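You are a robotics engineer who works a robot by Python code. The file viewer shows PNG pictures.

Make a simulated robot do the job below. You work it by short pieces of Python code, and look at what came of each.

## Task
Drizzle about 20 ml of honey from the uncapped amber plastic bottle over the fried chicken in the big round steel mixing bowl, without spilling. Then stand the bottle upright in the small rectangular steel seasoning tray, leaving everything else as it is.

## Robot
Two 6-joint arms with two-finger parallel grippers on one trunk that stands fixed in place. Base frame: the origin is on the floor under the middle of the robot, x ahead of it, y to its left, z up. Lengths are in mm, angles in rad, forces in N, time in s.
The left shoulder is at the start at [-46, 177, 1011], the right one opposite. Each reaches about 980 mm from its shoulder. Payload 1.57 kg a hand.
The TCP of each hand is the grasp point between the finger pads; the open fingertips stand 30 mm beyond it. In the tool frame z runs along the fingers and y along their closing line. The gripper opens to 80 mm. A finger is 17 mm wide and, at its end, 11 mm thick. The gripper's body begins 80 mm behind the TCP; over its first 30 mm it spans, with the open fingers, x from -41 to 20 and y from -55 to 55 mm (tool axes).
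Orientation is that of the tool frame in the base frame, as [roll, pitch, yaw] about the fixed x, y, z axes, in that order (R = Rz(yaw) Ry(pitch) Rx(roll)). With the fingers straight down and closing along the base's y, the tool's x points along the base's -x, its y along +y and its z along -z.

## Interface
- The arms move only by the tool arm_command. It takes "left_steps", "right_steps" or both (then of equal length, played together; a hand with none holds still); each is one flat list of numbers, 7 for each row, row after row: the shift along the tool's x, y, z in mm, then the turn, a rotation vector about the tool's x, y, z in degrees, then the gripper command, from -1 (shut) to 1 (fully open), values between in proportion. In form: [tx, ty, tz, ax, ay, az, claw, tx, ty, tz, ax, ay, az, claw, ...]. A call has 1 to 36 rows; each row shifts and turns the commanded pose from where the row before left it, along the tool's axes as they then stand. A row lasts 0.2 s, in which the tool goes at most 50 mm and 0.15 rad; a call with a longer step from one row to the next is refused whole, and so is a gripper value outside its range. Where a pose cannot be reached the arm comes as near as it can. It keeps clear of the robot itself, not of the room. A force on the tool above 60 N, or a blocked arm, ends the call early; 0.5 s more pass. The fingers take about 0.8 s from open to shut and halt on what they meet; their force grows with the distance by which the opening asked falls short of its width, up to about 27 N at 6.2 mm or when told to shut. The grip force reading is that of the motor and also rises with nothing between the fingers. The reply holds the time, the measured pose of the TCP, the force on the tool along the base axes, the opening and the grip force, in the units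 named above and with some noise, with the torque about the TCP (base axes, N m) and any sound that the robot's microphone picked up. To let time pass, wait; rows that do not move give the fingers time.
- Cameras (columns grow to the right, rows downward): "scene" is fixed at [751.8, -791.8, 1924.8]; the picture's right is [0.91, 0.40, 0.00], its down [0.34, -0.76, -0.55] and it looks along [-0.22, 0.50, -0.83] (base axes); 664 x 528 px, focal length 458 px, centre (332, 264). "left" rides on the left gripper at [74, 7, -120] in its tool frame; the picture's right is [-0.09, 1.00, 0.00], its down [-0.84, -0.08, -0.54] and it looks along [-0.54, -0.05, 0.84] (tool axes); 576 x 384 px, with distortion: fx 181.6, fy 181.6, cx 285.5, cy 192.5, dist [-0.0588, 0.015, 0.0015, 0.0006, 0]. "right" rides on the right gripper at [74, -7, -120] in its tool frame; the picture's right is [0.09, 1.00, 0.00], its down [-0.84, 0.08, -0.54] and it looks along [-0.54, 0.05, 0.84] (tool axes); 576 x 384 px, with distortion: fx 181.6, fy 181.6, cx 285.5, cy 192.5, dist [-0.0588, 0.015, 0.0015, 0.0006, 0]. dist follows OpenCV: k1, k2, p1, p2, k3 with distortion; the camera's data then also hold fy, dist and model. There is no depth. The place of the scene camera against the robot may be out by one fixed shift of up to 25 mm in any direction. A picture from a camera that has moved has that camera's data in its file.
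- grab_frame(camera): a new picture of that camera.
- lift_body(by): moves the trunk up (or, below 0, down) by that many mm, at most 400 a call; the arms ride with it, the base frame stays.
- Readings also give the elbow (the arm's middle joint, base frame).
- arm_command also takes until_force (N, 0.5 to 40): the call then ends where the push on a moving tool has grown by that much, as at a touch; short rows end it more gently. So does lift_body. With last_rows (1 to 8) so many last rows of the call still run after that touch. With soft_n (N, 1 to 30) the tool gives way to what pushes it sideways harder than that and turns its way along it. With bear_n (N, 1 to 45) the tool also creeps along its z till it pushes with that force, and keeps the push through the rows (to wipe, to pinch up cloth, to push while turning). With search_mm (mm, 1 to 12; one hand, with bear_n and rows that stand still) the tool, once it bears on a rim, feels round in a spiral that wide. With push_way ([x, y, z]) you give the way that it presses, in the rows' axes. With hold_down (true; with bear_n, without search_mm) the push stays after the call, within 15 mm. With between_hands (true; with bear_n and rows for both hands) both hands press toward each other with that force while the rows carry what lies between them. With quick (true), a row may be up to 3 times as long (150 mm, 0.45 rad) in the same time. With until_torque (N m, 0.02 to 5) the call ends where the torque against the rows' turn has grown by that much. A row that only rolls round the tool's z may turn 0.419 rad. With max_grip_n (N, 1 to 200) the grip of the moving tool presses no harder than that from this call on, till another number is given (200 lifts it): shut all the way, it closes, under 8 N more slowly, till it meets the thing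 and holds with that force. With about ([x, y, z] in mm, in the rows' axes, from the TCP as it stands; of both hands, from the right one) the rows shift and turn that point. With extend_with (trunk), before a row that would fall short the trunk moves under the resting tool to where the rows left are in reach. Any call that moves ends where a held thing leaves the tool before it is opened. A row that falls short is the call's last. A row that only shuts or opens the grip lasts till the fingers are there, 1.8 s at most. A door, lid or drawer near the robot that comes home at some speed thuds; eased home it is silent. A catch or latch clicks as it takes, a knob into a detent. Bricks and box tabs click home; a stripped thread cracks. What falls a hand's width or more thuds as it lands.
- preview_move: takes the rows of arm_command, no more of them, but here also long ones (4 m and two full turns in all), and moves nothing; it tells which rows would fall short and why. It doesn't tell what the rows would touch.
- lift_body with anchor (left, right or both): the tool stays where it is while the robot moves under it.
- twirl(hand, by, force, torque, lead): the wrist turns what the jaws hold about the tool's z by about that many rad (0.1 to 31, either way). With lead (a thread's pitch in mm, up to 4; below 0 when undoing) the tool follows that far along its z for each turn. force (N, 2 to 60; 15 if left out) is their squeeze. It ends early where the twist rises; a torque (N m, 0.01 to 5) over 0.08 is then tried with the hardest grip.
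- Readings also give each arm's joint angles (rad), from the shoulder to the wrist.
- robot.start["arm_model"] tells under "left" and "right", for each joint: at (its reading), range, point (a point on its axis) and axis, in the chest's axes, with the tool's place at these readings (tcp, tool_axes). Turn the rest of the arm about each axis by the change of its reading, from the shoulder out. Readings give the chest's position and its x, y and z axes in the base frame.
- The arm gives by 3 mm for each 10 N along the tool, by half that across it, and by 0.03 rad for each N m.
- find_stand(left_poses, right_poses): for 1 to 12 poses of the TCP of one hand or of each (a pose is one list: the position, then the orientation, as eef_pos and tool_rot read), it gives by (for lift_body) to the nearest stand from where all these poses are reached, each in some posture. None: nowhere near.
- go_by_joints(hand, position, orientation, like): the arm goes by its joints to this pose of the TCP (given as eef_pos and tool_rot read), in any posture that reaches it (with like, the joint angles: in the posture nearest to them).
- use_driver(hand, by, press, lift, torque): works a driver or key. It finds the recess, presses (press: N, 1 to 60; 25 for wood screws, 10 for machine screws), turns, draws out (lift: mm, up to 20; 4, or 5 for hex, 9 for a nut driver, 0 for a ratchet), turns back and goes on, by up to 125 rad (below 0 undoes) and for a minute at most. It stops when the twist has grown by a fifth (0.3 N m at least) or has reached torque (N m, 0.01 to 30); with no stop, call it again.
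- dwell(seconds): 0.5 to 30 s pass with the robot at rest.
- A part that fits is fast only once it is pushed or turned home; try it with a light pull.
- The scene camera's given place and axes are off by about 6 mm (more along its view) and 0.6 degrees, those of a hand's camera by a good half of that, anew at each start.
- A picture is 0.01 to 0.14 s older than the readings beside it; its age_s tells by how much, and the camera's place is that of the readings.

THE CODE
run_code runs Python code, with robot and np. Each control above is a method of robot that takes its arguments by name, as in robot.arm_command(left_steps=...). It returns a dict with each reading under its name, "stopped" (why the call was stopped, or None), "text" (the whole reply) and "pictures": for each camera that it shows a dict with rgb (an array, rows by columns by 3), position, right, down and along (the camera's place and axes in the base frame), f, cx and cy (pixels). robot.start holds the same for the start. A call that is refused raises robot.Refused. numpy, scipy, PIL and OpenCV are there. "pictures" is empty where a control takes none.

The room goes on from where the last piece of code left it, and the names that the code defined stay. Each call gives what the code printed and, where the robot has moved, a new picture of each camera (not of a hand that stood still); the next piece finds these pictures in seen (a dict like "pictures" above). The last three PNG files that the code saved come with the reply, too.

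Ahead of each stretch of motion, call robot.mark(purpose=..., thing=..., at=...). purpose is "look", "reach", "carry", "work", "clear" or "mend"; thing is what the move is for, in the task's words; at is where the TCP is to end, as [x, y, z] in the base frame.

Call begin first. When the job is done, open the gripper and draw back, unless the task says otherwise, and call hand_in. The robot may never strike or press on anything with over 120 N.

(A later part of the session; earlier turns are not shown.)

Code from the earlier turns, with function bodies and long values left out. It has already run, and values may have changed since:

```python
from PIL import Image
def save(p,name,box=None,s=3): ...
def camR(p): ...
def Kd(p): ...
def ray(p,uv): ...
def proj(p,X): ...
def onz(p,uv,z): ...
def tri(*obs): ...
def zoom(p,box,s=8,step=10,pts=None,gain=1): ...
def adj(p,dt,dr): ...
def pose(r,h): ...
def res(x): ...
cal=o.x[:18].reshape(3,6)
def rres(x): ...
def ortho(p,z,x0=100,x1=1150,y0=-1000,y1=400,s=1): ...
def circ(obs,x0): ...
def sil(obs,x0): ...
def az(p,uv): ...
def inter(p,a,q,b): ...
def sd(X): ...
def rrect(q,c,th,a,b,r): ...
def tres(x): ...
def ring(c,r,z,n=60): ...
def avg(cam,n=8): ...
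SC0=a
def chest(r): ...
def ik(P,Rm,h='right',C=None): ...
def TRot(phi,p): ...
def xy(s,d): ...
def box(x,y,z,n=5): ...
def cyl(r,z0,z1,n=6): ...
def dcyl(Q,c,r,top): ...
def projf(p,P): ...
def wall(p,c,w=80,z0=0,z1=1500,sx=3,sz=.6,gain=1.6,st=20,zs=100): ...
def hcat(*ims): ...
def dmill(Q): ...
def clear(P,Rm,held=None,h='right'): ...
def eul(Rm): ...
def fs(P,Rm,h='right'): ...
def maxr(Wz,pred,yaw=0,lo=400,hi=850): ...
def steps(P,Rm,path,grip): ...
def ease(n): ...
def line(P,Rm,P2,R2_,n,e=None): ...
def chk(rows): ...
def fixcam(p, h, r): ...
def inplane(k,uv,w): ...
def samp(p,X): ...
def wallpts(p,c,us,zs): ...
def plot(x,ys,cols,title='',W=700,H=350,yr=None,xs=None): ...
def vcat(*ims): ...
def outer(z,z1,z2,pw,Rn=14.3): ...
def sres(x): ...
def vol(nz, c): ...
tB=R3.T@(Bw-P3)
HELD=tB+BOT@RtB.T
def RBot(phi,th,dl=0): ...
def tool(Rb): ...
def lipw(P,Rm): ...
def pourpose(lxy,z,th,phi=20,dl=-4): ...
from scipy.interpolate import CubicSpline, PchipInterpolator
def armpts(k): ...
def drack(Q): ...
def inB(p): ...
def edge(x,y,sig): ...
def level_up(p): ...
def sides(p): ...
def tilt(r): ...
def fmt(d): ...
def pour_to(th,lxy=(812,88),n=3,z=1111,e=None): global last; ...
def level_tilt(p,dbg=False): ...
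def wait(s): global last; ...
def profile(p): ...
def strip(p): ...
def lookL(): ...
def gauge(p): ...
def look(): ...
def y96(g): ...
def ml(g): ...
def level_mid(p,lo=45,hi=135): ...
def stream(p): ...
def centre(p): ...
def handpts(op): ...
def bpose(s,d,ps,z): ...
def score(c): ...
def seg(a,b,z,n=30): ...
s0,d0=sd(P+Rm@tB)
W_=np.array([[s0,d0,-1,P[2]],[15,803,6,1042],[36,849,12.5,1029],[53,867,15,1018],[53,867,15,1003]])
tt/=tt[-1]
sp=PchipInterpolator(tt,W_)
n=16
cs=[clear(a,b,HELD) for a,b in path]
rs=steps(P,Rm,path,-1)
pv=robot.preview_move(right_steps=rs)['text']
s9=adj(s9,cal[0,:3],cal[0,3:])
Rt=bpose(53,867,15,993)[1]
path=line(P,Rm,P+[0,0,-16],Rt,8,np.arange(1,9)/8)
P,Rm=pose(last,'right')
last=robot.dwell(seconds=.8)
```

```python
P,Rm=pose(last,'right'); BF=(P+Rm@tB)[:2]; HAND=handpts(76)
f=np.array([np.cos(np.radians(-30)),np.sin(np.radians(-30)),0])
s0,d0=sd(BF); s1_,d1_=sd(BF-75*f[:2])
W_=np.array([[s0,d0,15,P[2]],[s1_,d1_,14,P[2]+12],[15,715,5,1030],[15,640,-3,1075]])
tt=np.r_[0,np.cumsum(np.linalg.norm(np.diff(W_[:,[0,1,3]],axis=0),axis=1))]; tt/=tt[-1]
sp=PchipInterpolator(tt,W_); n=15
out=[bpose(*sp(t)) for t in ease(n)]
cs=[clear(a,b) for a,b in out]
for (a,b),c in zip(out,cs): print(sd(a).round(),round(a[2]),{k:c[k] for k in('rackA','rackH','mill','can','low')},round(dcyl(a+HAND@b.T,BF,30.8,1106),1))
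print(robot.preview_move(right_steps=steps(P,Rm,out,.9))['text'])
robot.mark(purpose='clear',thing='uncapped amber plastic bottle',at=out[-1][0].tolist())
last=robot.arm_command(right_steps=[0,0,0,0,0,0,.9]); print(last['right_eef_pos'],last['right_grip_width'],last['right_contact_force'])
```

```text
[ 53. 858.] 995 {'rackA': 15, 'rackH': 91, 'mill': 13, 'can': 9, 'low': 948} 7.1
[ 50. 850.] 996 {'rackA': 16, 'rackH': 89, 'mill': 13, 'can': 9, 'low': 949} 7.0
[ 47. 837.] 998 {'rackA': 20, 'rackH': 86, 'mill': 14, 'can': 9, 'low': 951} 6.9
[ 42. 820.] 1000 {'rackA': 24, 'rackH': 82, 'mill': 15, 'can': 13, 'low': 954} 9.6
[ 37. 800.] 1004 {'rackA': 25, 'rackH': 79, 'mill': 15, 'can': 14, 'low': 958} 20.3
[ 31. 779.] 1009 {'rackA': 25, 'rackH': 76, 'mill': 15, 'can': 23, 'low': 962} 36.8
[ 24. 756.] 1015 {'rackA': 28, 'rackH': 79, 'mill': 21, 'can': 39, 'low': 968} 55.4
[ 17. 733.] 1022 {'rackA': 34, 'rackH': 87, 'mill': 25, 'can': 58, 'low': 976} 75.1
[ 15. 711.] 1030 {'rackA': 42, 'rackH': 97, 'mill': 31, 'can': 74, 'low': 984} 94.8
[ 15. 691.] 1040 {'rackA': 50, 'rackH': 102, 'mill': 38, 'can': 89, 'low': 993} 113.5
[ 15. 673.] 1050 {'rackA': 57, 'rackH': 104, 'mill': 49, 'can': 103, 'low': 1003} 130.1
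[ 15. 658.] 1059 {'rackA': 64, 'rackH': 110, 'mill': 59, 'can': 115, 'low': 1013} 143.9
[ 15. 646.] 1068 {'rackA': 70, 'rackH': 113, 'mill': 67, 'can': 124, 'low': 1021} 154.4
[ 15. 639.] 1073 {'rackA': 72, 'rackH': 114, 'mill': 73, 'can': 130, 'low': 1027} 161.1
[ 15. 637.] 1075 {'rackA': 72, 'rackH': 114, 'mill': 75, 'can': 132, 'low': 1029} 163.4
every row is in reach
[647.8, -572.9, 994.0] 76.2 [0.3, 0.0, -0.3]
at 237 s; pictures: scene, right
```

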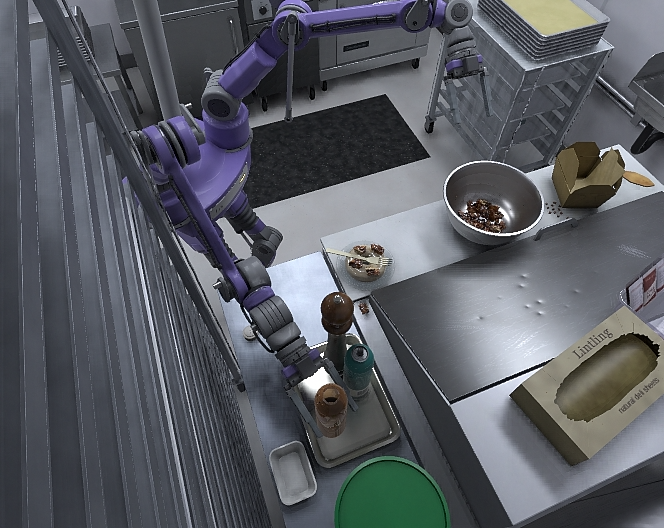

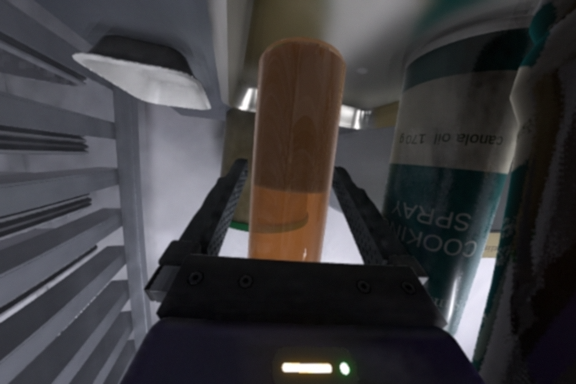

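```python
P,Rm=pose(last,'right')
rs=steps(P,Rm,out,[.9]*9+[1]*6); print(chk(rs))
last=robot.arm_command(right_steps=rs); print(last['stopped'],last['right_eef_pos'],last['right_contact_force'],last['right_grip_width'])
last=robot.dwell(seconds=2); print(last['text'][-120:])
sF,_=avg('scene',8); RF_,_=avg('right',4)
a=SC0['rgb'].astype(float); b=sF['rgb'].astype(float); b*=np.median(a[400:,450:])/np.median(b[400:,450:])
Image.fromarray(np.clip(np.abs(a-b)*4,0,255).astype('u1')).resize((1328,1056)).save('a.png')
hcat(vcat(zoom(SC0,(430,140,570,255),5,step=20,gain=1.3),zoom(sF,(430,140,570,255),5,step=20,gain=1.3)),zoom(sF,(255,280,425,510),4,step=20,gain=1.3)).save('b.png')
lv=fixcam(RF_,'right',last); wall(lv,BF,60,870,1130,4,4,zs=10,st=10,gain=1.8).save('c.png')
```

```text
(15, np.float64(24.9), np.float64(0.057))
None [460.3, -438.4, 1073.2] [0.2, -0.1, -0.1] 80.0
0, 36.0]
chest position: [-76.3, 0.1, 1014.6]
chest axes: [[0.9922, 0.0, -0.125], [0.0, 1.0, 0.0], [0.125, 0.0, 0.9922]]
at 243 s; pictures: scene, right, a.png, b.png, c.png
```

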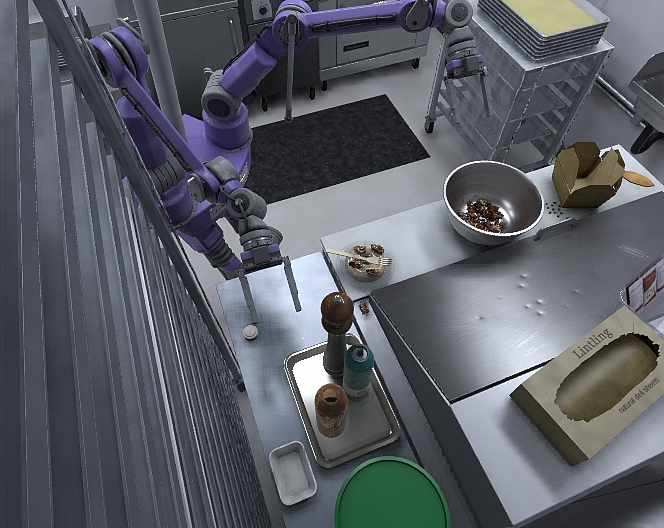

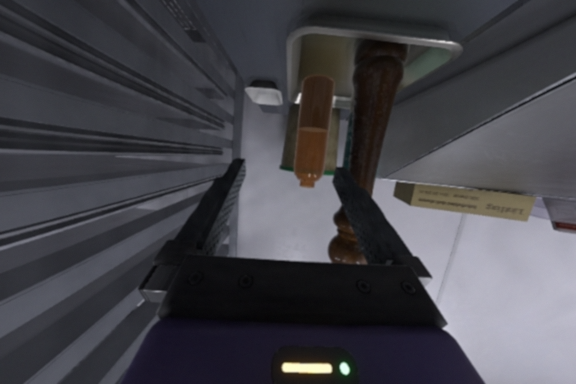

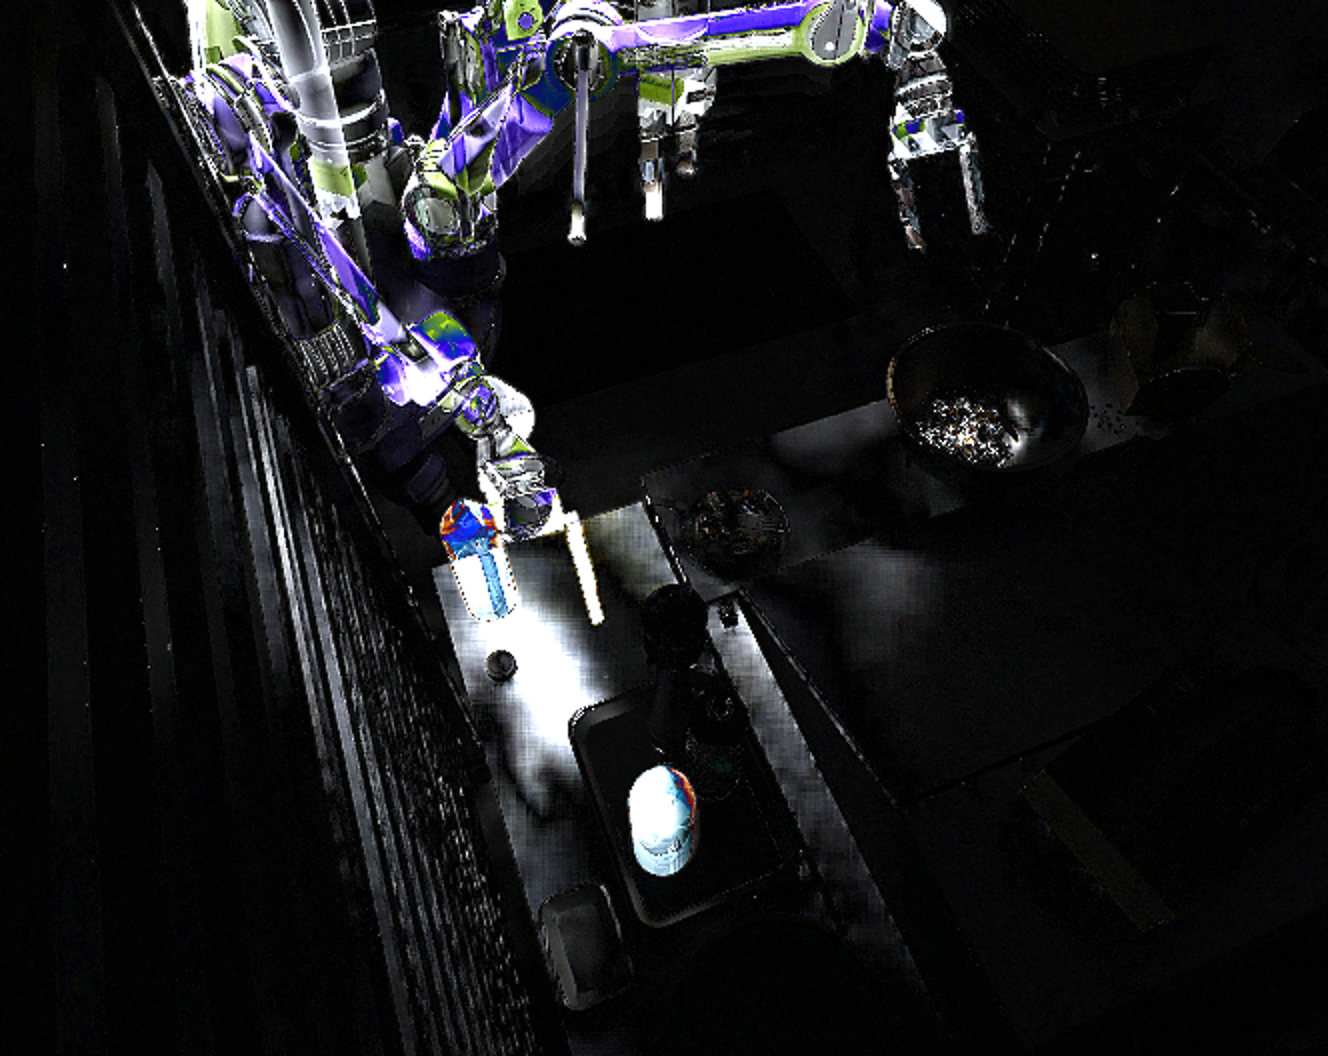

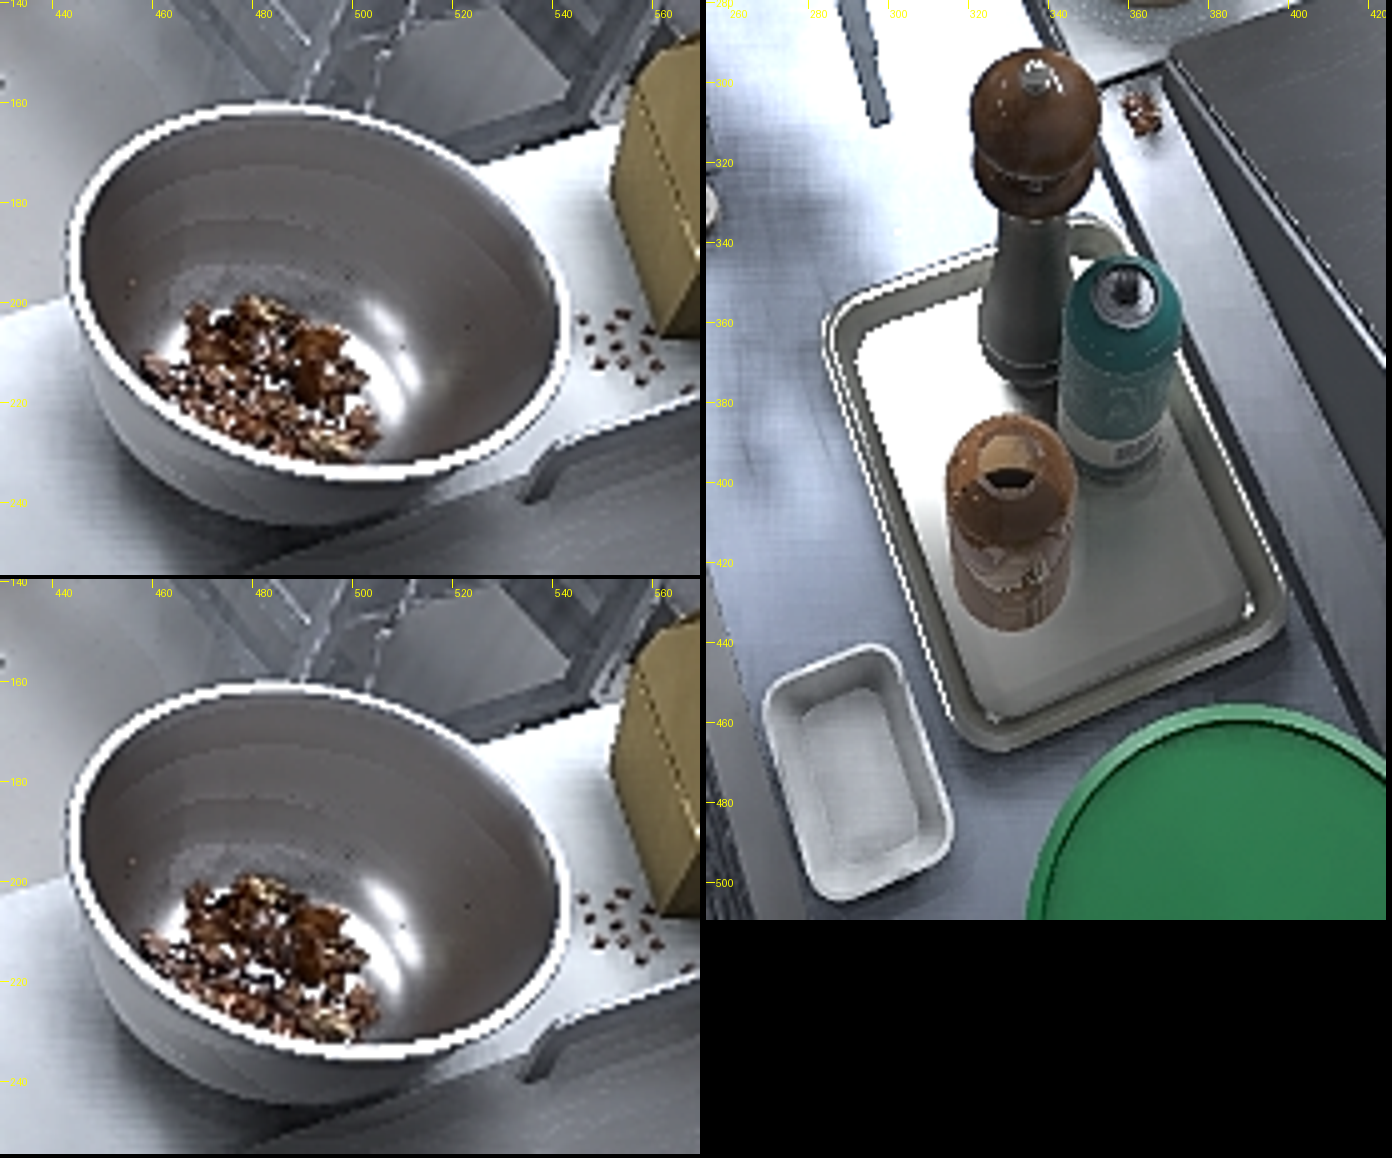

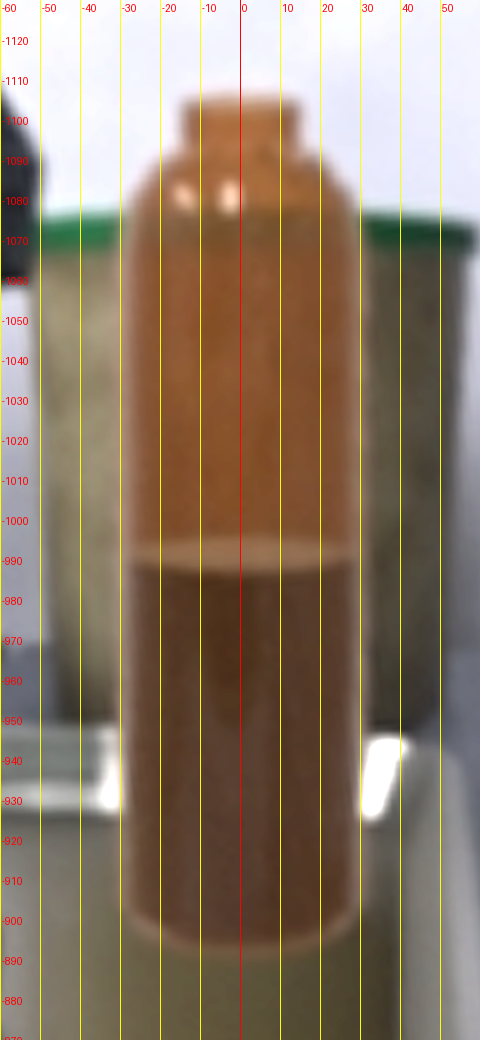

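Request:
hand_in()

```text
Handed in.
```

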